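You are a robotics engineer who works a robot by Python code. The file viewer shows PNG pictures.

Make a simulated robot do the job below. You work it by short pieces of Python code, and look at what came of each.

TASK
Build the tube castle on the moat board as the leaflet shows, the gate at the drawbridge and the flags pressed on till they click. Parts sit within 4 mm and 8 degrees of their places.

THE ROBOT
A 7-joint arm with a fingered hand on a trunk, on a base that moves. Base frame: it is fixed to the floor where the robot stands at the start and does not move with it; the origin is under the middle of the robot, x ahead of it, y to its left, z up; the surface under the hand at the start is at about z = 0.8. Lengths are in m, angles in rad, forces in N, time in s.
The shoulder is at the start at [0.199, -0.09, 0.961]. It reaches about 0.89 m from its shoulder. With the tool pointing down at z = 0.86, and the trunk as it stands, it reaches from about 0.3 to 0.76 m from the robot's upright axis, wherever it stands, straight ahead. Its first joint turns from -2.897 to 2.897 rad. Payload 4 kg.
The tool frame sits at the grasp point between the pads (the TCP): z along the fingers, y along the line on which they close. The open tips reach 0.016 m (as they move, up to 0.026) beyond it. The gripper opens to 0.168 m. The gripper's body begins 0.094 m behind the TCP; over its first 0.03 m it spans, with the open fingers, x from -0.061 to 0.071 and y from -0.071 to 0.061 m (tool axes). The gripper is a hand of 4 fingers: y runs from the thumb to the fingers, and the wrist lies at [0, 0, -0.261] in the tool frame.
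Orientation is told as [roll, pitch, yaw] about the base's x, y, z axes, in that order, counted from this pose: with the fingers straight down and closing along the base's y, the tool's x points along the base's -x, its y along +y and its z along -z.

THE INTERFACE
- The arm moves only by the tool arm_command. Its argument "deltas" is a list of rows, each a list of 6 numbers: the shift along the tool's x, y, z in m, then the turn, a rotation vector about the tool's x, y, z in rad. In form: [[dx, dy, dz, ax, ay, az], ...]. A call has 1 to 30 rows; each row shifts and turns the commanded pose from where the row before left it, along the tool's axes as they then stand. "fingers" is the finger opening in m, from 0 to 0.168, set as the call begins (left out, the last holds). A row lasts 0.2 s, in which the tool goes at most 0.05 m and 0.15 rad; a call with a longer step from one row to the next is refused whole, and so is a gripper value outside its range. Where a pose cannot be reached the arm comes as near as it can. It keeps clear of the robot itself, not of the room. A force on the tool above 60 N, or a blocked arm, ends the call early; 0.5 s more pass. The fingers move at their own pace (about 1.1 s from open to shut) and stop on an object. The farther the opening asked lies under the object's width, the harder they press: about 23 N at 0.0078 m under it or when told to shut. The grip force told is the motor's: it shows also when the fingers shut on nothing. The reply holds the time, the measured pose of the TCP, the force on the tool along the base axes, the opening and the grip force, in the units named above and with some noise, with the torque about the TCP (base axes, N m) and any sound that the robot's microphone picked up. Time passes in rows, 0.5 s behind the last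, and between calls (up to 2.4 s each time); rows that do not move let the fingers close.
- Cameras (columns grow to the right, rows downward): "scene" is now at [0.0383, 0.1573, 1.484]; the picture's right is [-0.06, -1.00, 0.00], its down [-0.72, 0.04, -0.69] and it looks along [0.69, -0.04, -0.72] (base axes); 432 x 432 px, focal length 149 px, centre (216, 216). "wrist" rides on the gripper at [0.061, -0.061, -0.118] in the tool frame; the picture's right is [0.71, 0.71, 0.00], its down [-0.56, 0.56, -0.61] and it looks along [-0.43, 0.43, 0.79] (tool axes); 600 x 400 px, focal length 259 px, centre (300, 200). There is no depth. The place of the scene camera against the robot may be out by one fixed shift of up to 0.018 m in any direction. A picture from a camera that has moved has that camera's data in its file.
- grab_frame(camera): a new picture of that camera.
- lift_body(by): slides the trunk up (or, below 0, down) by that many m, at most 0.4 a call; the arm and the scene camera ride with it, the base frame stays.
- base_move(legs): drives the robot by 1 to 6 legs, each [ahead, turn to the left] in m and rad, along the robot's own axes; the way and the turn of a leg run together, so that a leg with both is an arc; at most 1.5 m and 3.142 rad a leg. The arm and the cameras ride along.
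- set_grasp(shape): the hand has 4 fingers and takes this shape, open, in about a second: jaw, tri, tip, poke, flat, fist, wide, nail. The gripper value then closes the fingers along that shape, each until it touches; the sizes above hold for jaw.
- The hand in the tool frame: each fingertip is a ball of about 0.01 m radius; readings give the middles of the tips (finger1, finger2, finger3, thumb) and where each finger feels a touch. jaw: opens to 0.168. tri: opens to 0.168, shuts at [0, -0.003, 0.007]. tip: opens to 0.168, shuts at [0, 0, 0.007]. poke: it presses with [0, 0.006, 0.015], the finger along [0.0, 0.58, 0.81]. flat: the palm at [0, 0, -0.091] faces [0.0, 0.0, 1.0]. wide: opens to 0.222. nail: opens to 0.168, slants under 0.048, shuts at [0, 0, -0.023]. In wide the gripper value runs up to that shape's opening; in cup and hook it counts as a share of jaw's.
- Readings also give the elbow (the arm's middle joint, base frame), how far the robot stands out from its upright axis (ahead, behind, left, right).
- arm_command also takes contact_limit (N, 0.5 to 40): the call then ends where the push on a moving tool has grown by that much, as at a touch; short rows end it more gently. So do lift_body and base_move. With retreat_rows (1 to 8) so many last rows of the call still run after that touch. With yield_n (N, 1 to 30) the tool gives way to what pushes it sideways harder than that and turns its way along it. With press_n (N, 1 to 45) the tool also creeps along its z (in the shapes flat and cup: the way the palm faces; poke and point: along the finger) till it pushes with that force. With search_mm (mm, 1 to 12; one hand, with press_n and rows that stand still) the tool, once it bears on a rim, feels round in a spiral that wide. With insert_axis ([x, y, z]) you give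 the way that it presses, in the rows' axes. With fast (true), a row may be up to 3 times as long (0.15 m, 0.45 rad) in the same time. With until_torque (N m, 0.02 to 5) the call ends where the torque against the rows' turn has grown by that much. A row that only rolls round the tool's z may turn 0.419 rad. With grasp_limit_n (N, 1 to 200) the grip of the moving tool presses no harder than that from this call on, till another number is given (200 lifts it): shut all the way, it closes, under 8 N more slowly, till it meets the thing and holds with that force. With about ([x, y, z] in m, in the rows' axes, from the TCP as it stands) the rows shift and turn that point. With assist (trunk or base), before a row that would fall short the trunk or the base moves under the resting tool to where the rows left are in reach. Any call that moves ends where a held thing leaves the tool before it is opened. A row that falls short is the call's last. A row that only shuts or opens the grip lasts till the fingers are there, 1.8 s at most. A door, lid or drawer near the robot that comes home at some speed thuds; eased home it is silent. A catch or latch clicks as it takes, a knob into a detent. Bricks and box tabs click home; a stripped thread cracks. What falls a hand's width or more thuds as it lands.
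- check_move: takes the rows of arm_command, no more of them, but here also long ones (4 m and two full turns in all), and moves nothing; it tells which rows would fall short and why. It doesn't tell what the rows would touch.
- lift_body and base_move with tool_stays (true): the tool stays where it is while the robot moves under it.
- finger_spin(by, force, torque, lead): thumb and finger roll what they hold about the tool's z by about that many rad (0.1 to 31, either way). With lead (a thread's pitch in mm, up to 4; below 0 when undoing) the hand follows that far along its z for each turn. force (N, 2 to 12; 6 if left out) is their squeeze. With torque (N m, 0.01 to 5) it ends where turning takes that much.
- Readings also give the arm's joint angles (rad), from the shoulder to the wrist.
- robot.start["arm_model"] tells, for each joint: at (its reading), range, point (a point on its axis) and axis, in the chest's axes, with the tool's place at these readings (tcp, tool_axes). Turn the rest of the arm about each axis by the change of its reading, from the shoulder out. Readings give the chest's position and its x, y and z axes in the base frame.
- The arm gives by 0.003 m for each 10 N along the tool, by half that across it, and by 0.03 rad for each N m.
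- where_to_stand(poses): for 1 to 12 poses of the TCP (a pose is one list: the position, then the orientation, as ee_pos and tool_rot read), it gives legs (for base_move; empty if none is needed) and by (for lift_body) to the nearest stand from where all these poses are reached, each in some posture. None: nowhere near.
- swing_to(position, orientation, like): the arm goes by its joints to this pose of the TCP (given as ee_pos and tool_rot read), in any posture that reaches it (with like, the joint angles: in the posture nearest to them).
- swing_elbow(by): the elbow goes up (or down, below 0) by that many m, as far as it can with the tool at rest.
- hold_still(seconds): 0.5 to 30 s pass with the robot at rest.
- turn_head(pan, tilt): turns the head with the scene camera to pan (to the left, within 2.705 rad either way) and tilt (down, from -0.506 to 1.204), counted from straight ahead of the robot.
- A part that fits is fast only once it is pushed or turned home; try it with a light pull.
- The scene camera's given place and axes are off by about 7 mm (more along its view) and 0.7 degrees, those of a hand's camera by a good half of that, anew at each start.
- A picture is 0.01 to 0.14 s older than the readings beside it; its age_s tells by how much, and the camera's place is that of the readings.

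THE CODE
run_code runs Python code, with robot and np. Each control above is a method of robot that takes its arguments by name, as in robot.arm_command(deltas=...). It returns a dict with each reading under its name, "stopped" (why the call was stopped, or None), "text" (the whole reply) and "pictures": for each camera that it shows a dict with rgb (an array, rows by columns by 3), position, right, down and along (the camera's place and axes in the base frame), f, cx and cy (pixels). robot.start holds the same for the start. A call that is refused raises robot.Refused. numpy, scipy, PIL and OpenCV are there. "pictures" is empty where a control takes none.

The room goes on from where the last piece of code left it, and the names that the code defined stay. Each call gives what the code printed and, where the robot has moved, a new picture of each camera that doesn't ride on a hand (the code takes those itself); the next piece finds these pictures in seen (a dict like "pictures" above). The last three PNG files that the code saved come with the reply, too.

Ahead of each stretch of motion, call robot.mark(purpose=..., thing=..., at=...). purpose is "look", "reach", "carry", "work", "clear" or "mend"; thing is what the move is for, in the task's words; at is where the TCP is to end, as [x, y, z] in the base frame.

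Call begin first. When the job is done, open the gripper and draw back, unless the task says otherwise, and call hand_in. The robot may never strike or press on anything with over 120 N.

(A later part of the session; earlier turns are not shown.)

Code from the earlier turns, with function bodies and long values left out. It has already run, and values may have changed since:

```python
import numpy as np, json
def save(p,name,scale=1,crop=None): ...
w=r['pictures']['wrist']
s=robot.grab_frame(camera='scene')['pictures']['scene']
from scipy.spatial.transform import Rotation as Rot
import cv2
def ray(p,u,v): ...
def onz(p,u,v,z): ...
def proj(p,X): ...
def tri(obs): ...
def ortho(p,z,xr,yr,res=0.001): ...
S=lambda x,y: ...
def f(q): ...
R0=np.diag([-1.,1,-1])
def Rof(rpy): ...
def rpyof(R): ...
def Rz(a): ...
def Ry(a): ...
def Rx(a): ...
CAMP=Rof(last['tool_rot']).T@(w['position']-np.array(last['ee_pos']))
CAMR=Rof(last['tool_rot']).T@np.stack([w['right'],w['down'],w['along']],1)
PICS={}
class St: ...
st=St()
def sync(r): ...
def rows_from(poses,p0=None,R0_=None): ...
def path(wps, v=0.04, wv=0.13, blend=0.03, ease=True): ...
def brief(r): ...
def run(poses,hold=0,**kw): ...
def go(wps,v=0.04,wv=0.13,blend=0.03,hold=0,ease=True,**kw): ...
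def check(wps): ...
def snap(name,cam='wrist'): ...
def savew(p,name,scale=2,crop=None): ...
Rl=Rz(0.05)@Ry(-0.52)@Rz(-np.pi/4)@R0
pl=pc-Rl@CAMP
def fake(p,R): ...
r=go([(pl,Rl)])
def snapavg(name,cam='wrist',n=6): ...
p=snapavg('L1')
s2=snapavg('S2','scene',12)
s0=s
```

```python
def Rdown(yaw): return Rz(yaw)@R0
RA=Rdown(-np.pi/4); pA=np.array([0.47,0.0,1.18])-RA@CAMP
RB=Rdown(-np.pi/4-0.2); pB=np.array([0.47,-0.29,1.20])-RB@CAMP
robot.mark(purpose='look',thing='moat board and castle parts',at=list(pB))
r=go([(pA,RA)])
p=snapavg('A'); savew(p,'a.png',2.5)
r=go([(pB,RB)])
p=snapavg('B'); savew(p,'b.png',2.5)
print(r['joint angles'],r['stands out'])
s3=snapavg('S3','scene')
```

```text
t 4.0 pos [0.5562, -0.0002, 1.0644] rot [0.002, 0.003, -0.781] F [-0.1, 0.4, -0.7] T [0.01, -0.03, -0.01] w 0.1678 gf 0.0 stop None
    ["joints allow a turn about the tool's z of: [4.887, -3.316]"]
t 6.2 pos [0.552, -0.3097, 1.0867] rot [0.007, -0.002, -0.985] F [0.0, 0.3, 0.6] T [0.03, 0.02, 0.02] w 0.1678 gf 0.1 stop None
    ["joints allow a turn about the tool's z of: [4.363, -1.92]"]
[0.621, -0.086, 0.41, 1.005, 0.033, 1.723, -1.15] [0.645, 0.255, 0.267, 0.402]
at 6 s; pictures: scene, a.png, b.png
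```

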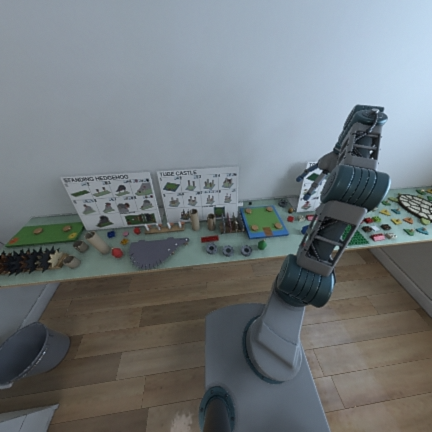

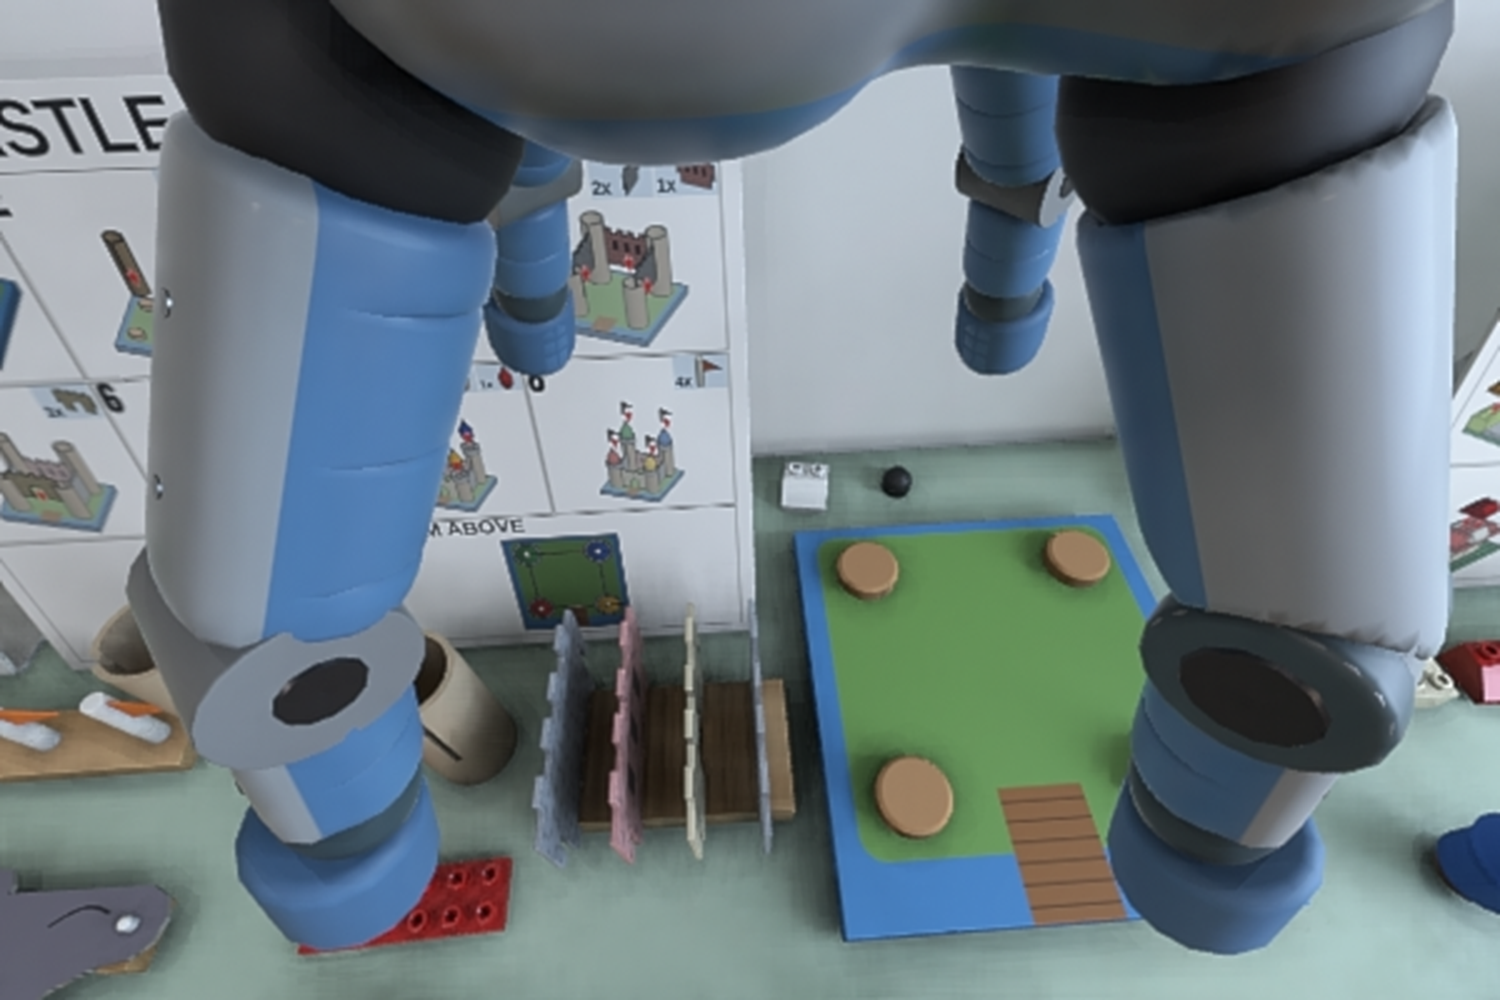

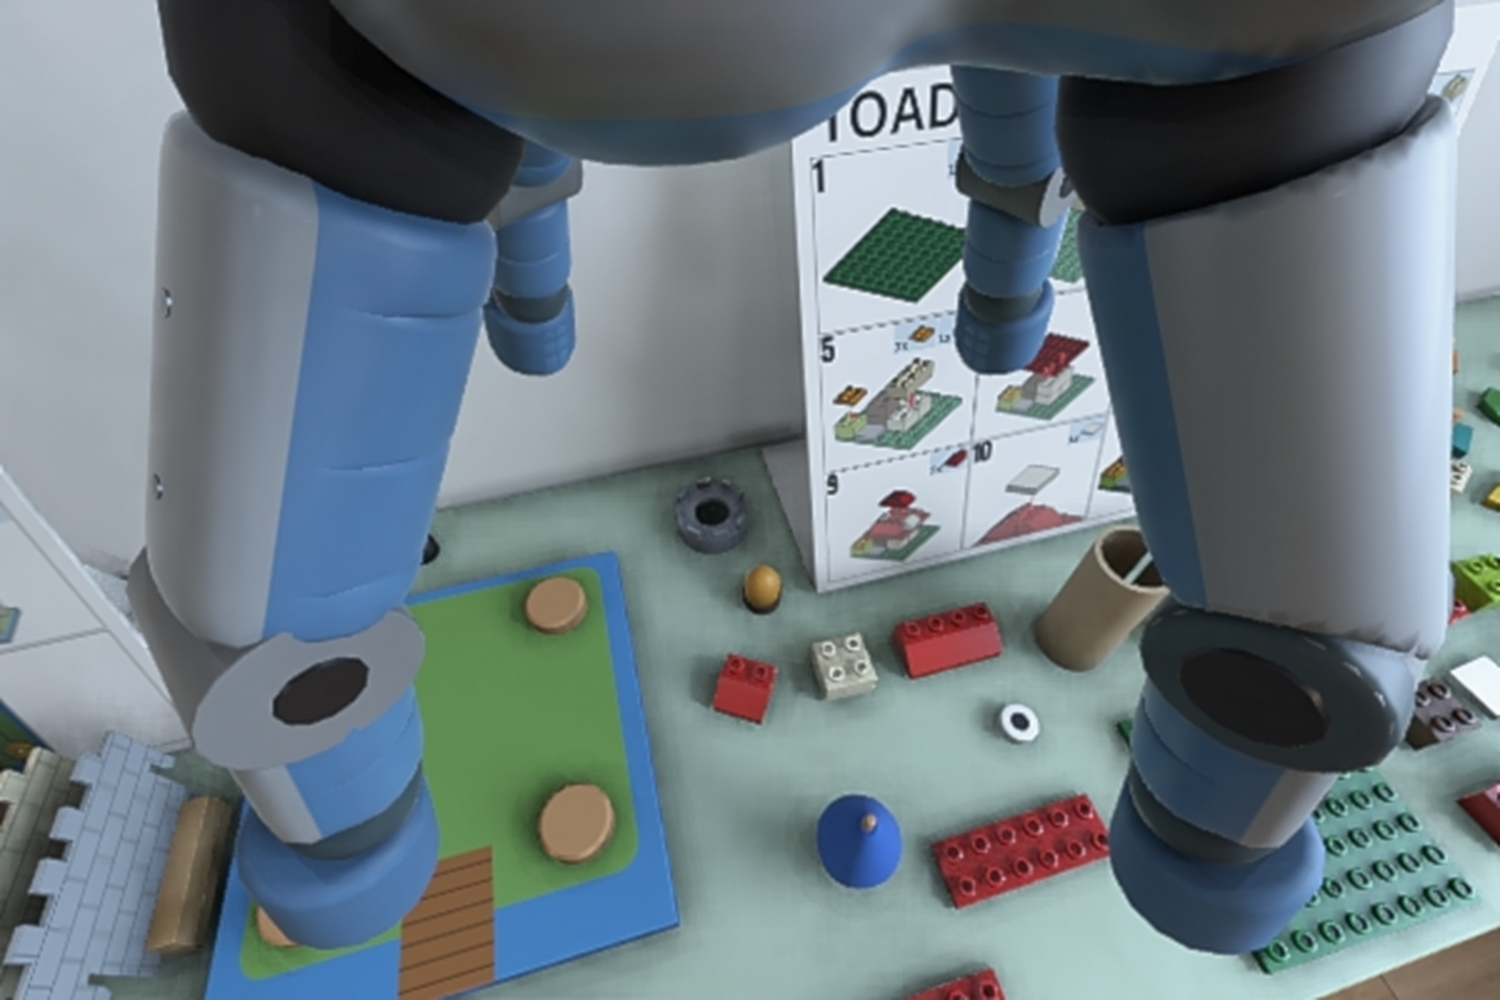

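```python
s3=snapavg('S3','scene',12)
save(s3,'a.png',9,(140,190,310,275))
save(s3,'b.png',9,(280,170,432,265))
W=lambda x,y,k=2.5:(600-x/k,400-y/k)
A,B,L1=PICS['A'],PICS['B'],PICS['L1']
print('BRpeg',tri([(A,*W(1079,555)),(B,*W(556,602)),(L1,*W(1436,893))]))
print('BRcorner',tri([(A,*W(1114,515)),(B,*W(613,550)),(L1,*W(1436,845))]))
for n,q in dict(BL=(868,568),BR=(1079,555),FL=(914,795)).items(): print(n,onz(A,*W(*q),0.82))
print('FR',onz(B,*W(577,822),0.82))
for n,q in dict(crown=(712,512),blue=(860,840),tube=(1075,635)).items(): print(n,onz(B,*W(*q),0.81))
for n,q in dict(tall2=(940/9,200+450/9),red=(1070/9,200+490/9)).items(): print(n,onz(s2,*q,0.8))
```

```text
BRpeg (array([ 0.6954, -0.209 ,  0.8337]), [array([-0.5, -1.1]), array([-0.2, -1.1]), array([2.1, 3. ])])
BRcorner (array([ 0.734 , -0.2473,  0.8254]), [array([ 0. , -0.7]), array([-0.4, -1.2]), array([1.4, 2.6])])
BL [ 0.6961 -0.0758  0.82  ]
BR [ 0.7064 -0.2171  0.82  ]
FL [ 0.5568 -0.0848  0.82  ]
FR [ 0.5657 -0.2143  0.82  ]
crown [ 0.7674 -0.3218  0.81  ]
blue [ 0.5279 -0.3642  0.81  ]
tube [ 0.6169 -0.5413  0.81  ]
tall2 [0.4818 0.7139 0.8   ]
red [0.451  0.6287 0.8   ]
at 6 s; pictures: a.png, b.png
```

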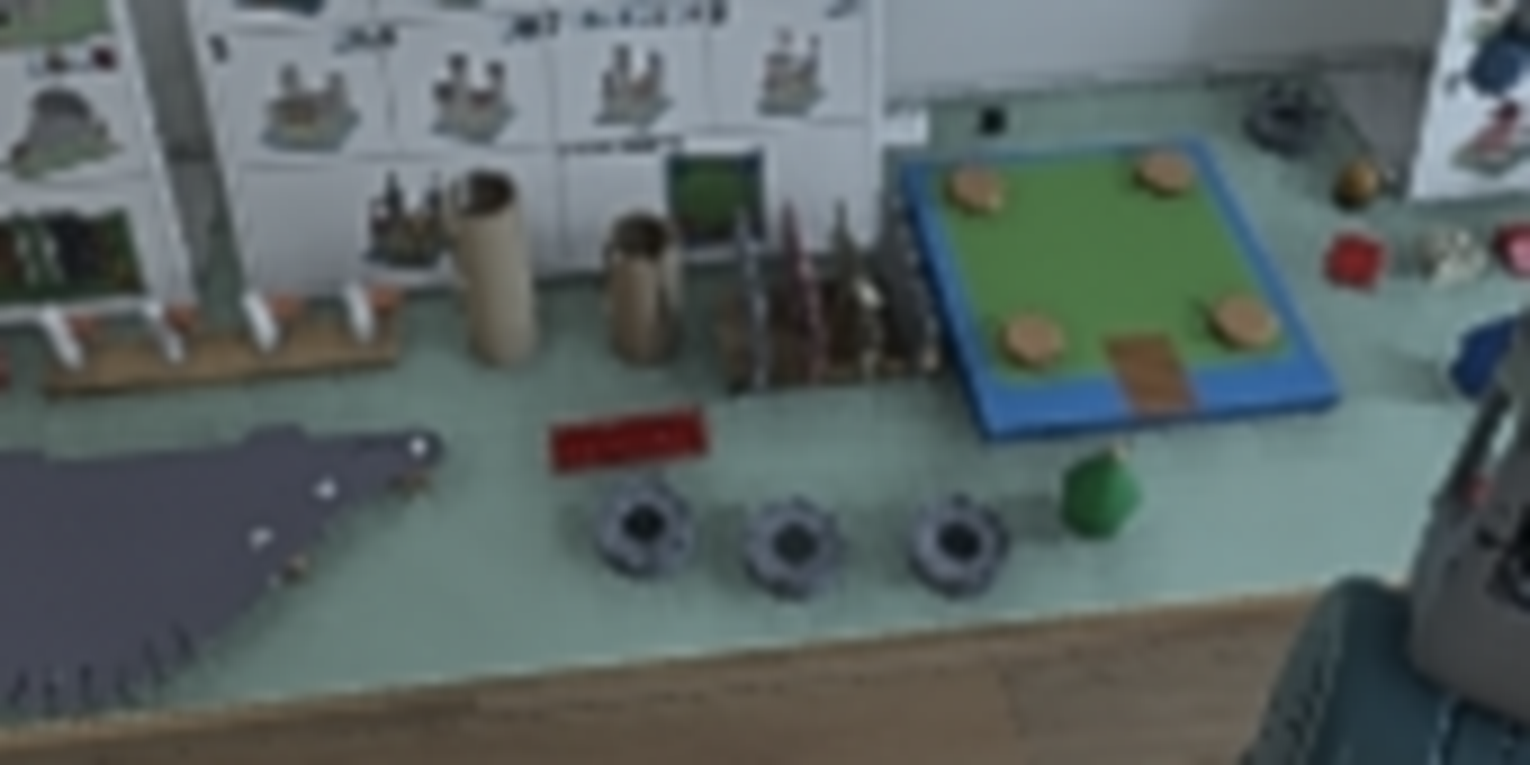

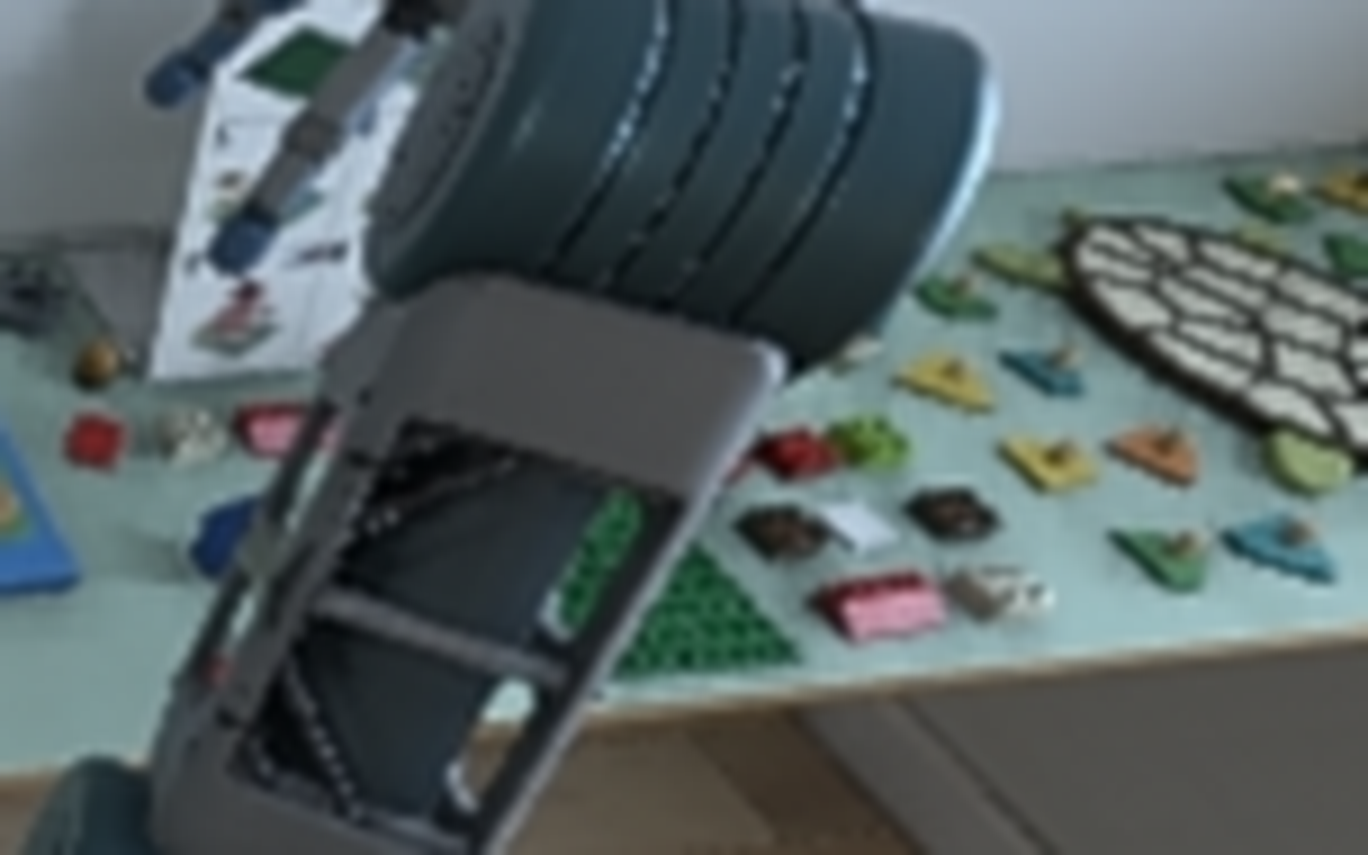

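```python
ps=[robot.grab_frame(camera='wrist')['pictures']['wrist'] for _ in range(5)]
for q in ps: print(q['position'],q['along'],q['right'])
w['tcp']=np.array(robot.start['ee_pos']); w['R']=Rof(robot.start['tool_rot']); PICS['W0']=w
for n in('W0','L1','A','B'):
    p=PICS[n]; C=np.stack([p['right'],p['down'],p['along']],1)
    print(n,p['R'].T@(p['position']-p['tcp']),Rot.from_matrix(CAMR.T@p['R'].T@C).as_rotvec())
st_=np.stack([PICS[n]['rgb'].astype(float) for n in('W0','L1','A','B')])
mask=np.zeros((400,600),np.uint8)
poly=np.array([(440,990),(450,830),(425,610),(500,330),(580,385),(590,160),(860,130),(950,80),(945,385),(1060,385),(1135,600),(1100,870),(1130,950),(1250,970),(1335,900),(1500,700),(1500,1000)])
def mk():
    m=np.full((1000,1500),255,np.uint8)
    cv2.fillPoly(m,[np.array([(150,0),(120,600),(230,900),(320,960),(410,940),(450,850),(430,600),(490,370),(580,390),(595,175),(800,160),(900,80),(945,80),(945,385),(1060,385),(1100,400),(1135,620),(1100,870),(1140,940),(1230,965),(1330,920),(1340,800),(1460,660),(1465,0)])],0)
    return cv2.resize(m,(600,400),interpolation=cv2.INTER_NEAREST)[::-1,::-1].copy()
MASK=mk()
savew(A,'a.png',5,(0,0,300,220)); savew(B,'b.png',5,(150,0,450,220)); savew(A,'c.png',5,(240,0,600,220))
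```

```text
[ 0.4674 -0.2923  1.2048] [ 0.6076 -0.1199 -0.7852] [0.1999 0.9799 0.005 ]
[ 0.4674 -0.2923  1.2048] [ 0.6076 -0.1199 -0.7852] [0.1999 0.9799 0.005 ]
[ 0.4674 -0.2923  1.2048] [ 0.6076 -0.1199 -0.7852] [0.1999 0.9799 0.005 ]
[ 0.4674 -0.2923  1.2048] [ 0.6076 -0.1199 -0.7852] [0.1999 0.9799 0.005 ]
[ 0.4674 -0.2923  1.2048] [ 0.6076 -0.1199 -0.7852] [0.1999 0.9799 0.005 ]
W0 [ 0.0607 -0.0605 -0.1165] [-0.  0.  0.]
L1 [ 0.0603 -0.0623 -0.1189] [ 0.0009 -0.0001  0.0003]
A [ 0.0617 -0.0606 -0.1179] [-0.002  -0.0029 -0.0014]
B [ 0.061  -0.06   -0.1186] [-0.0003 -0.0013  0.0005]
at 6 s; pictures: a.png, b.png, c.png
```

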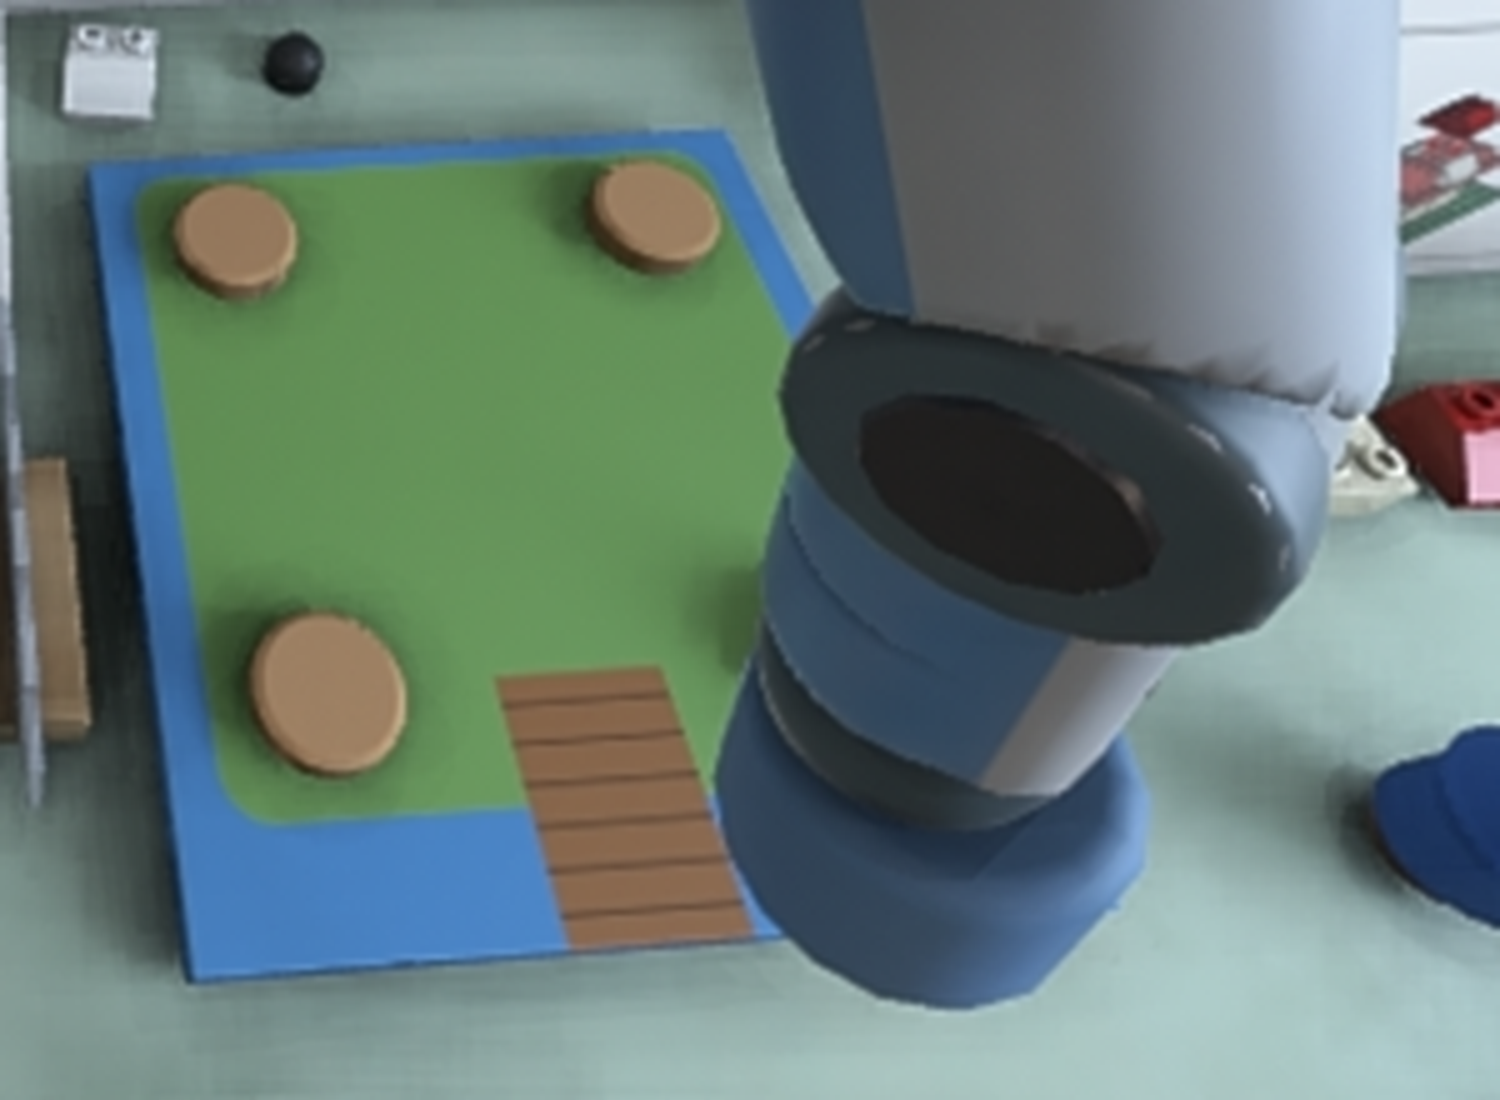

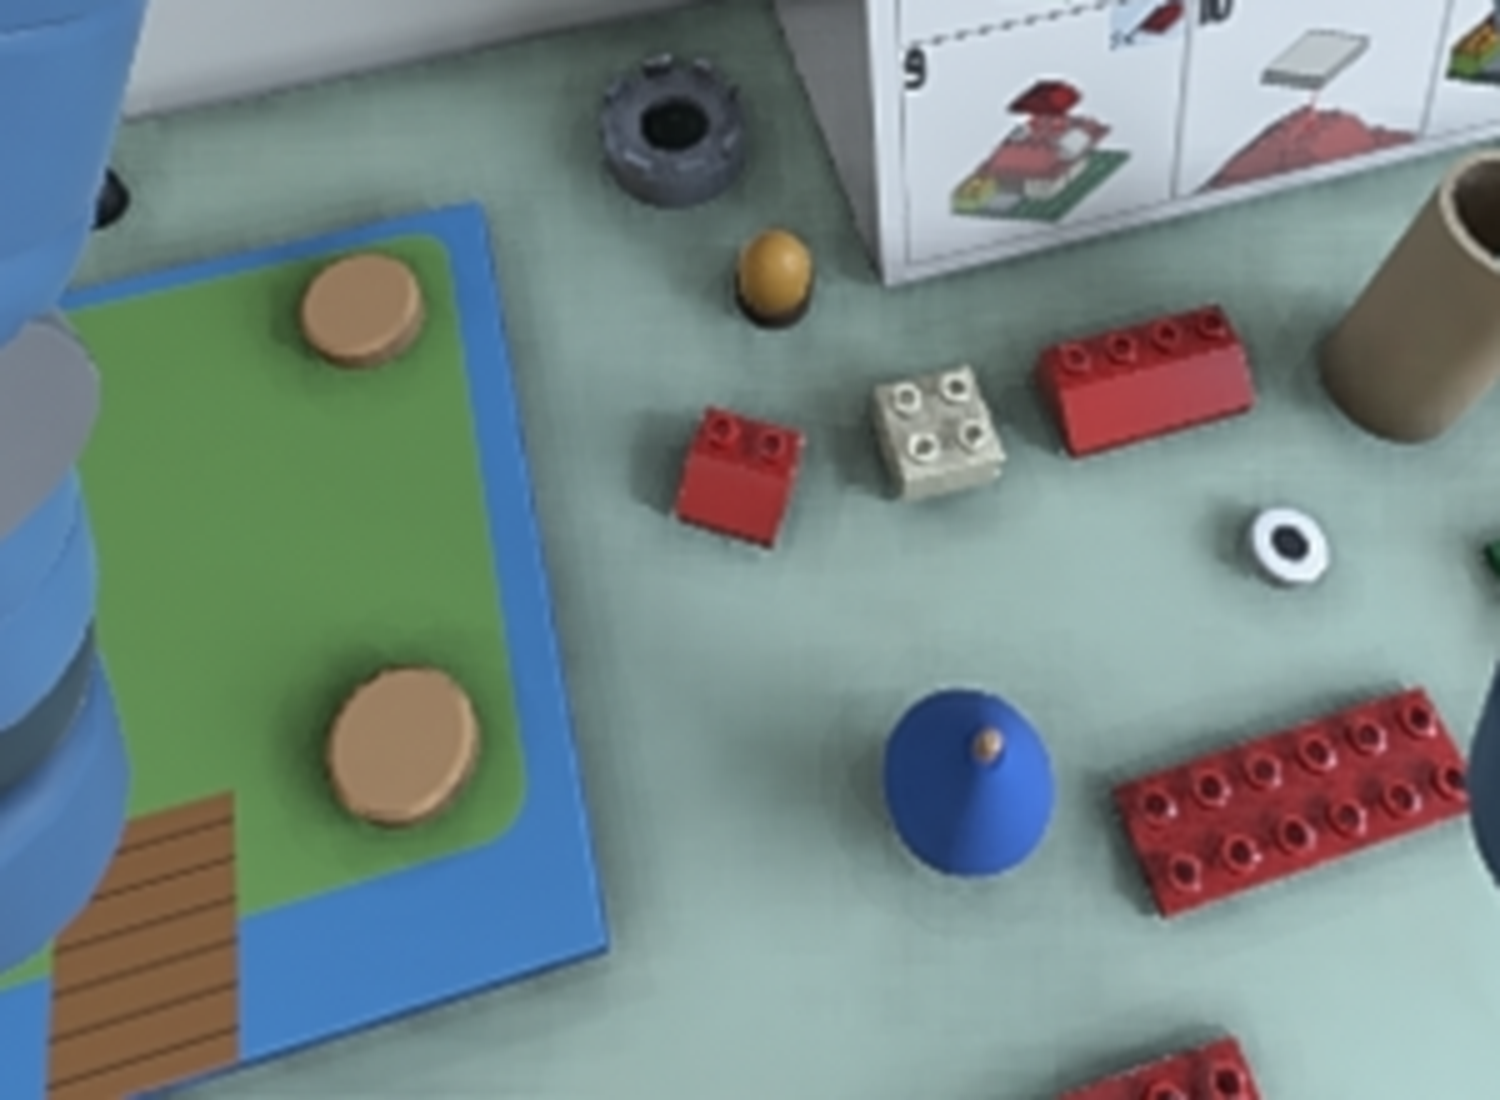

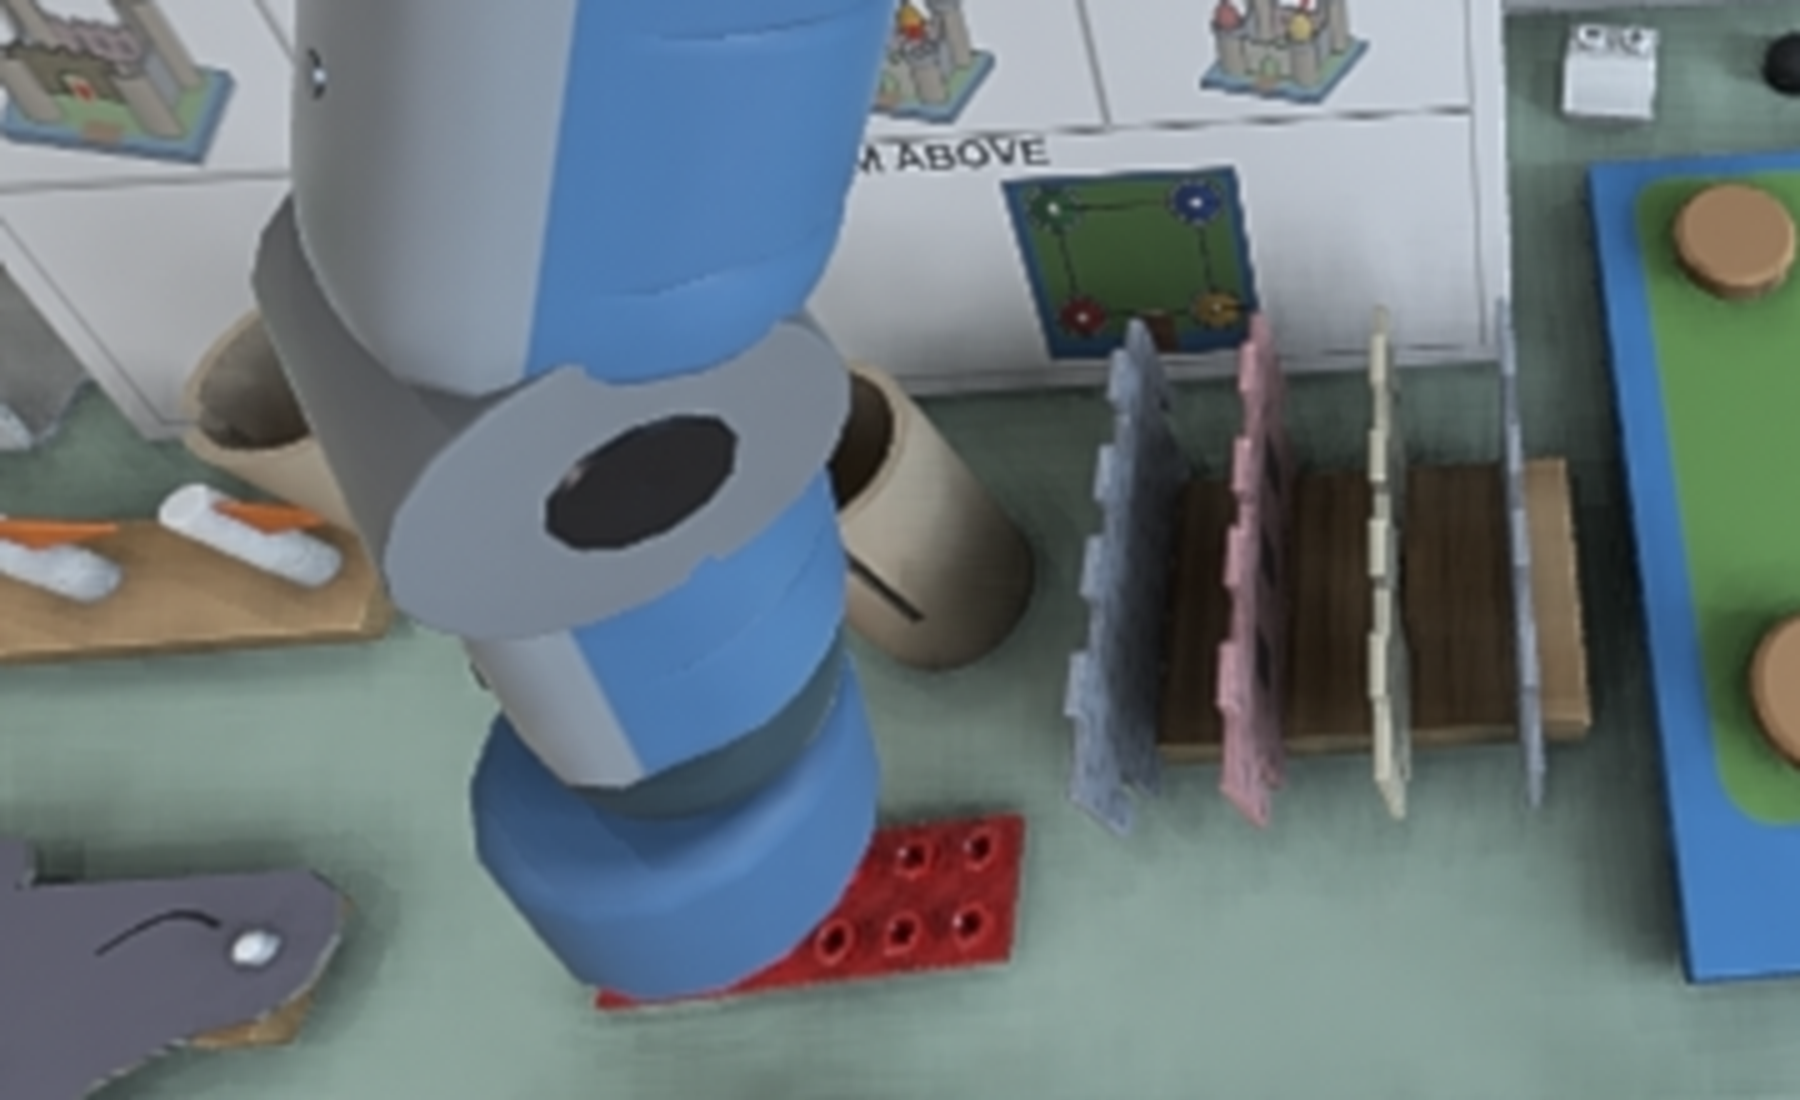

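```python
savew(w,'a.png',5,(0,0,380,360))
savew(L1,'b.png',5,(0,0,330,260))
savew(A,'c.png',5,(270,130,600,360))
```

```text
at 6 s; pictures: a.png, b.png, c.png
```

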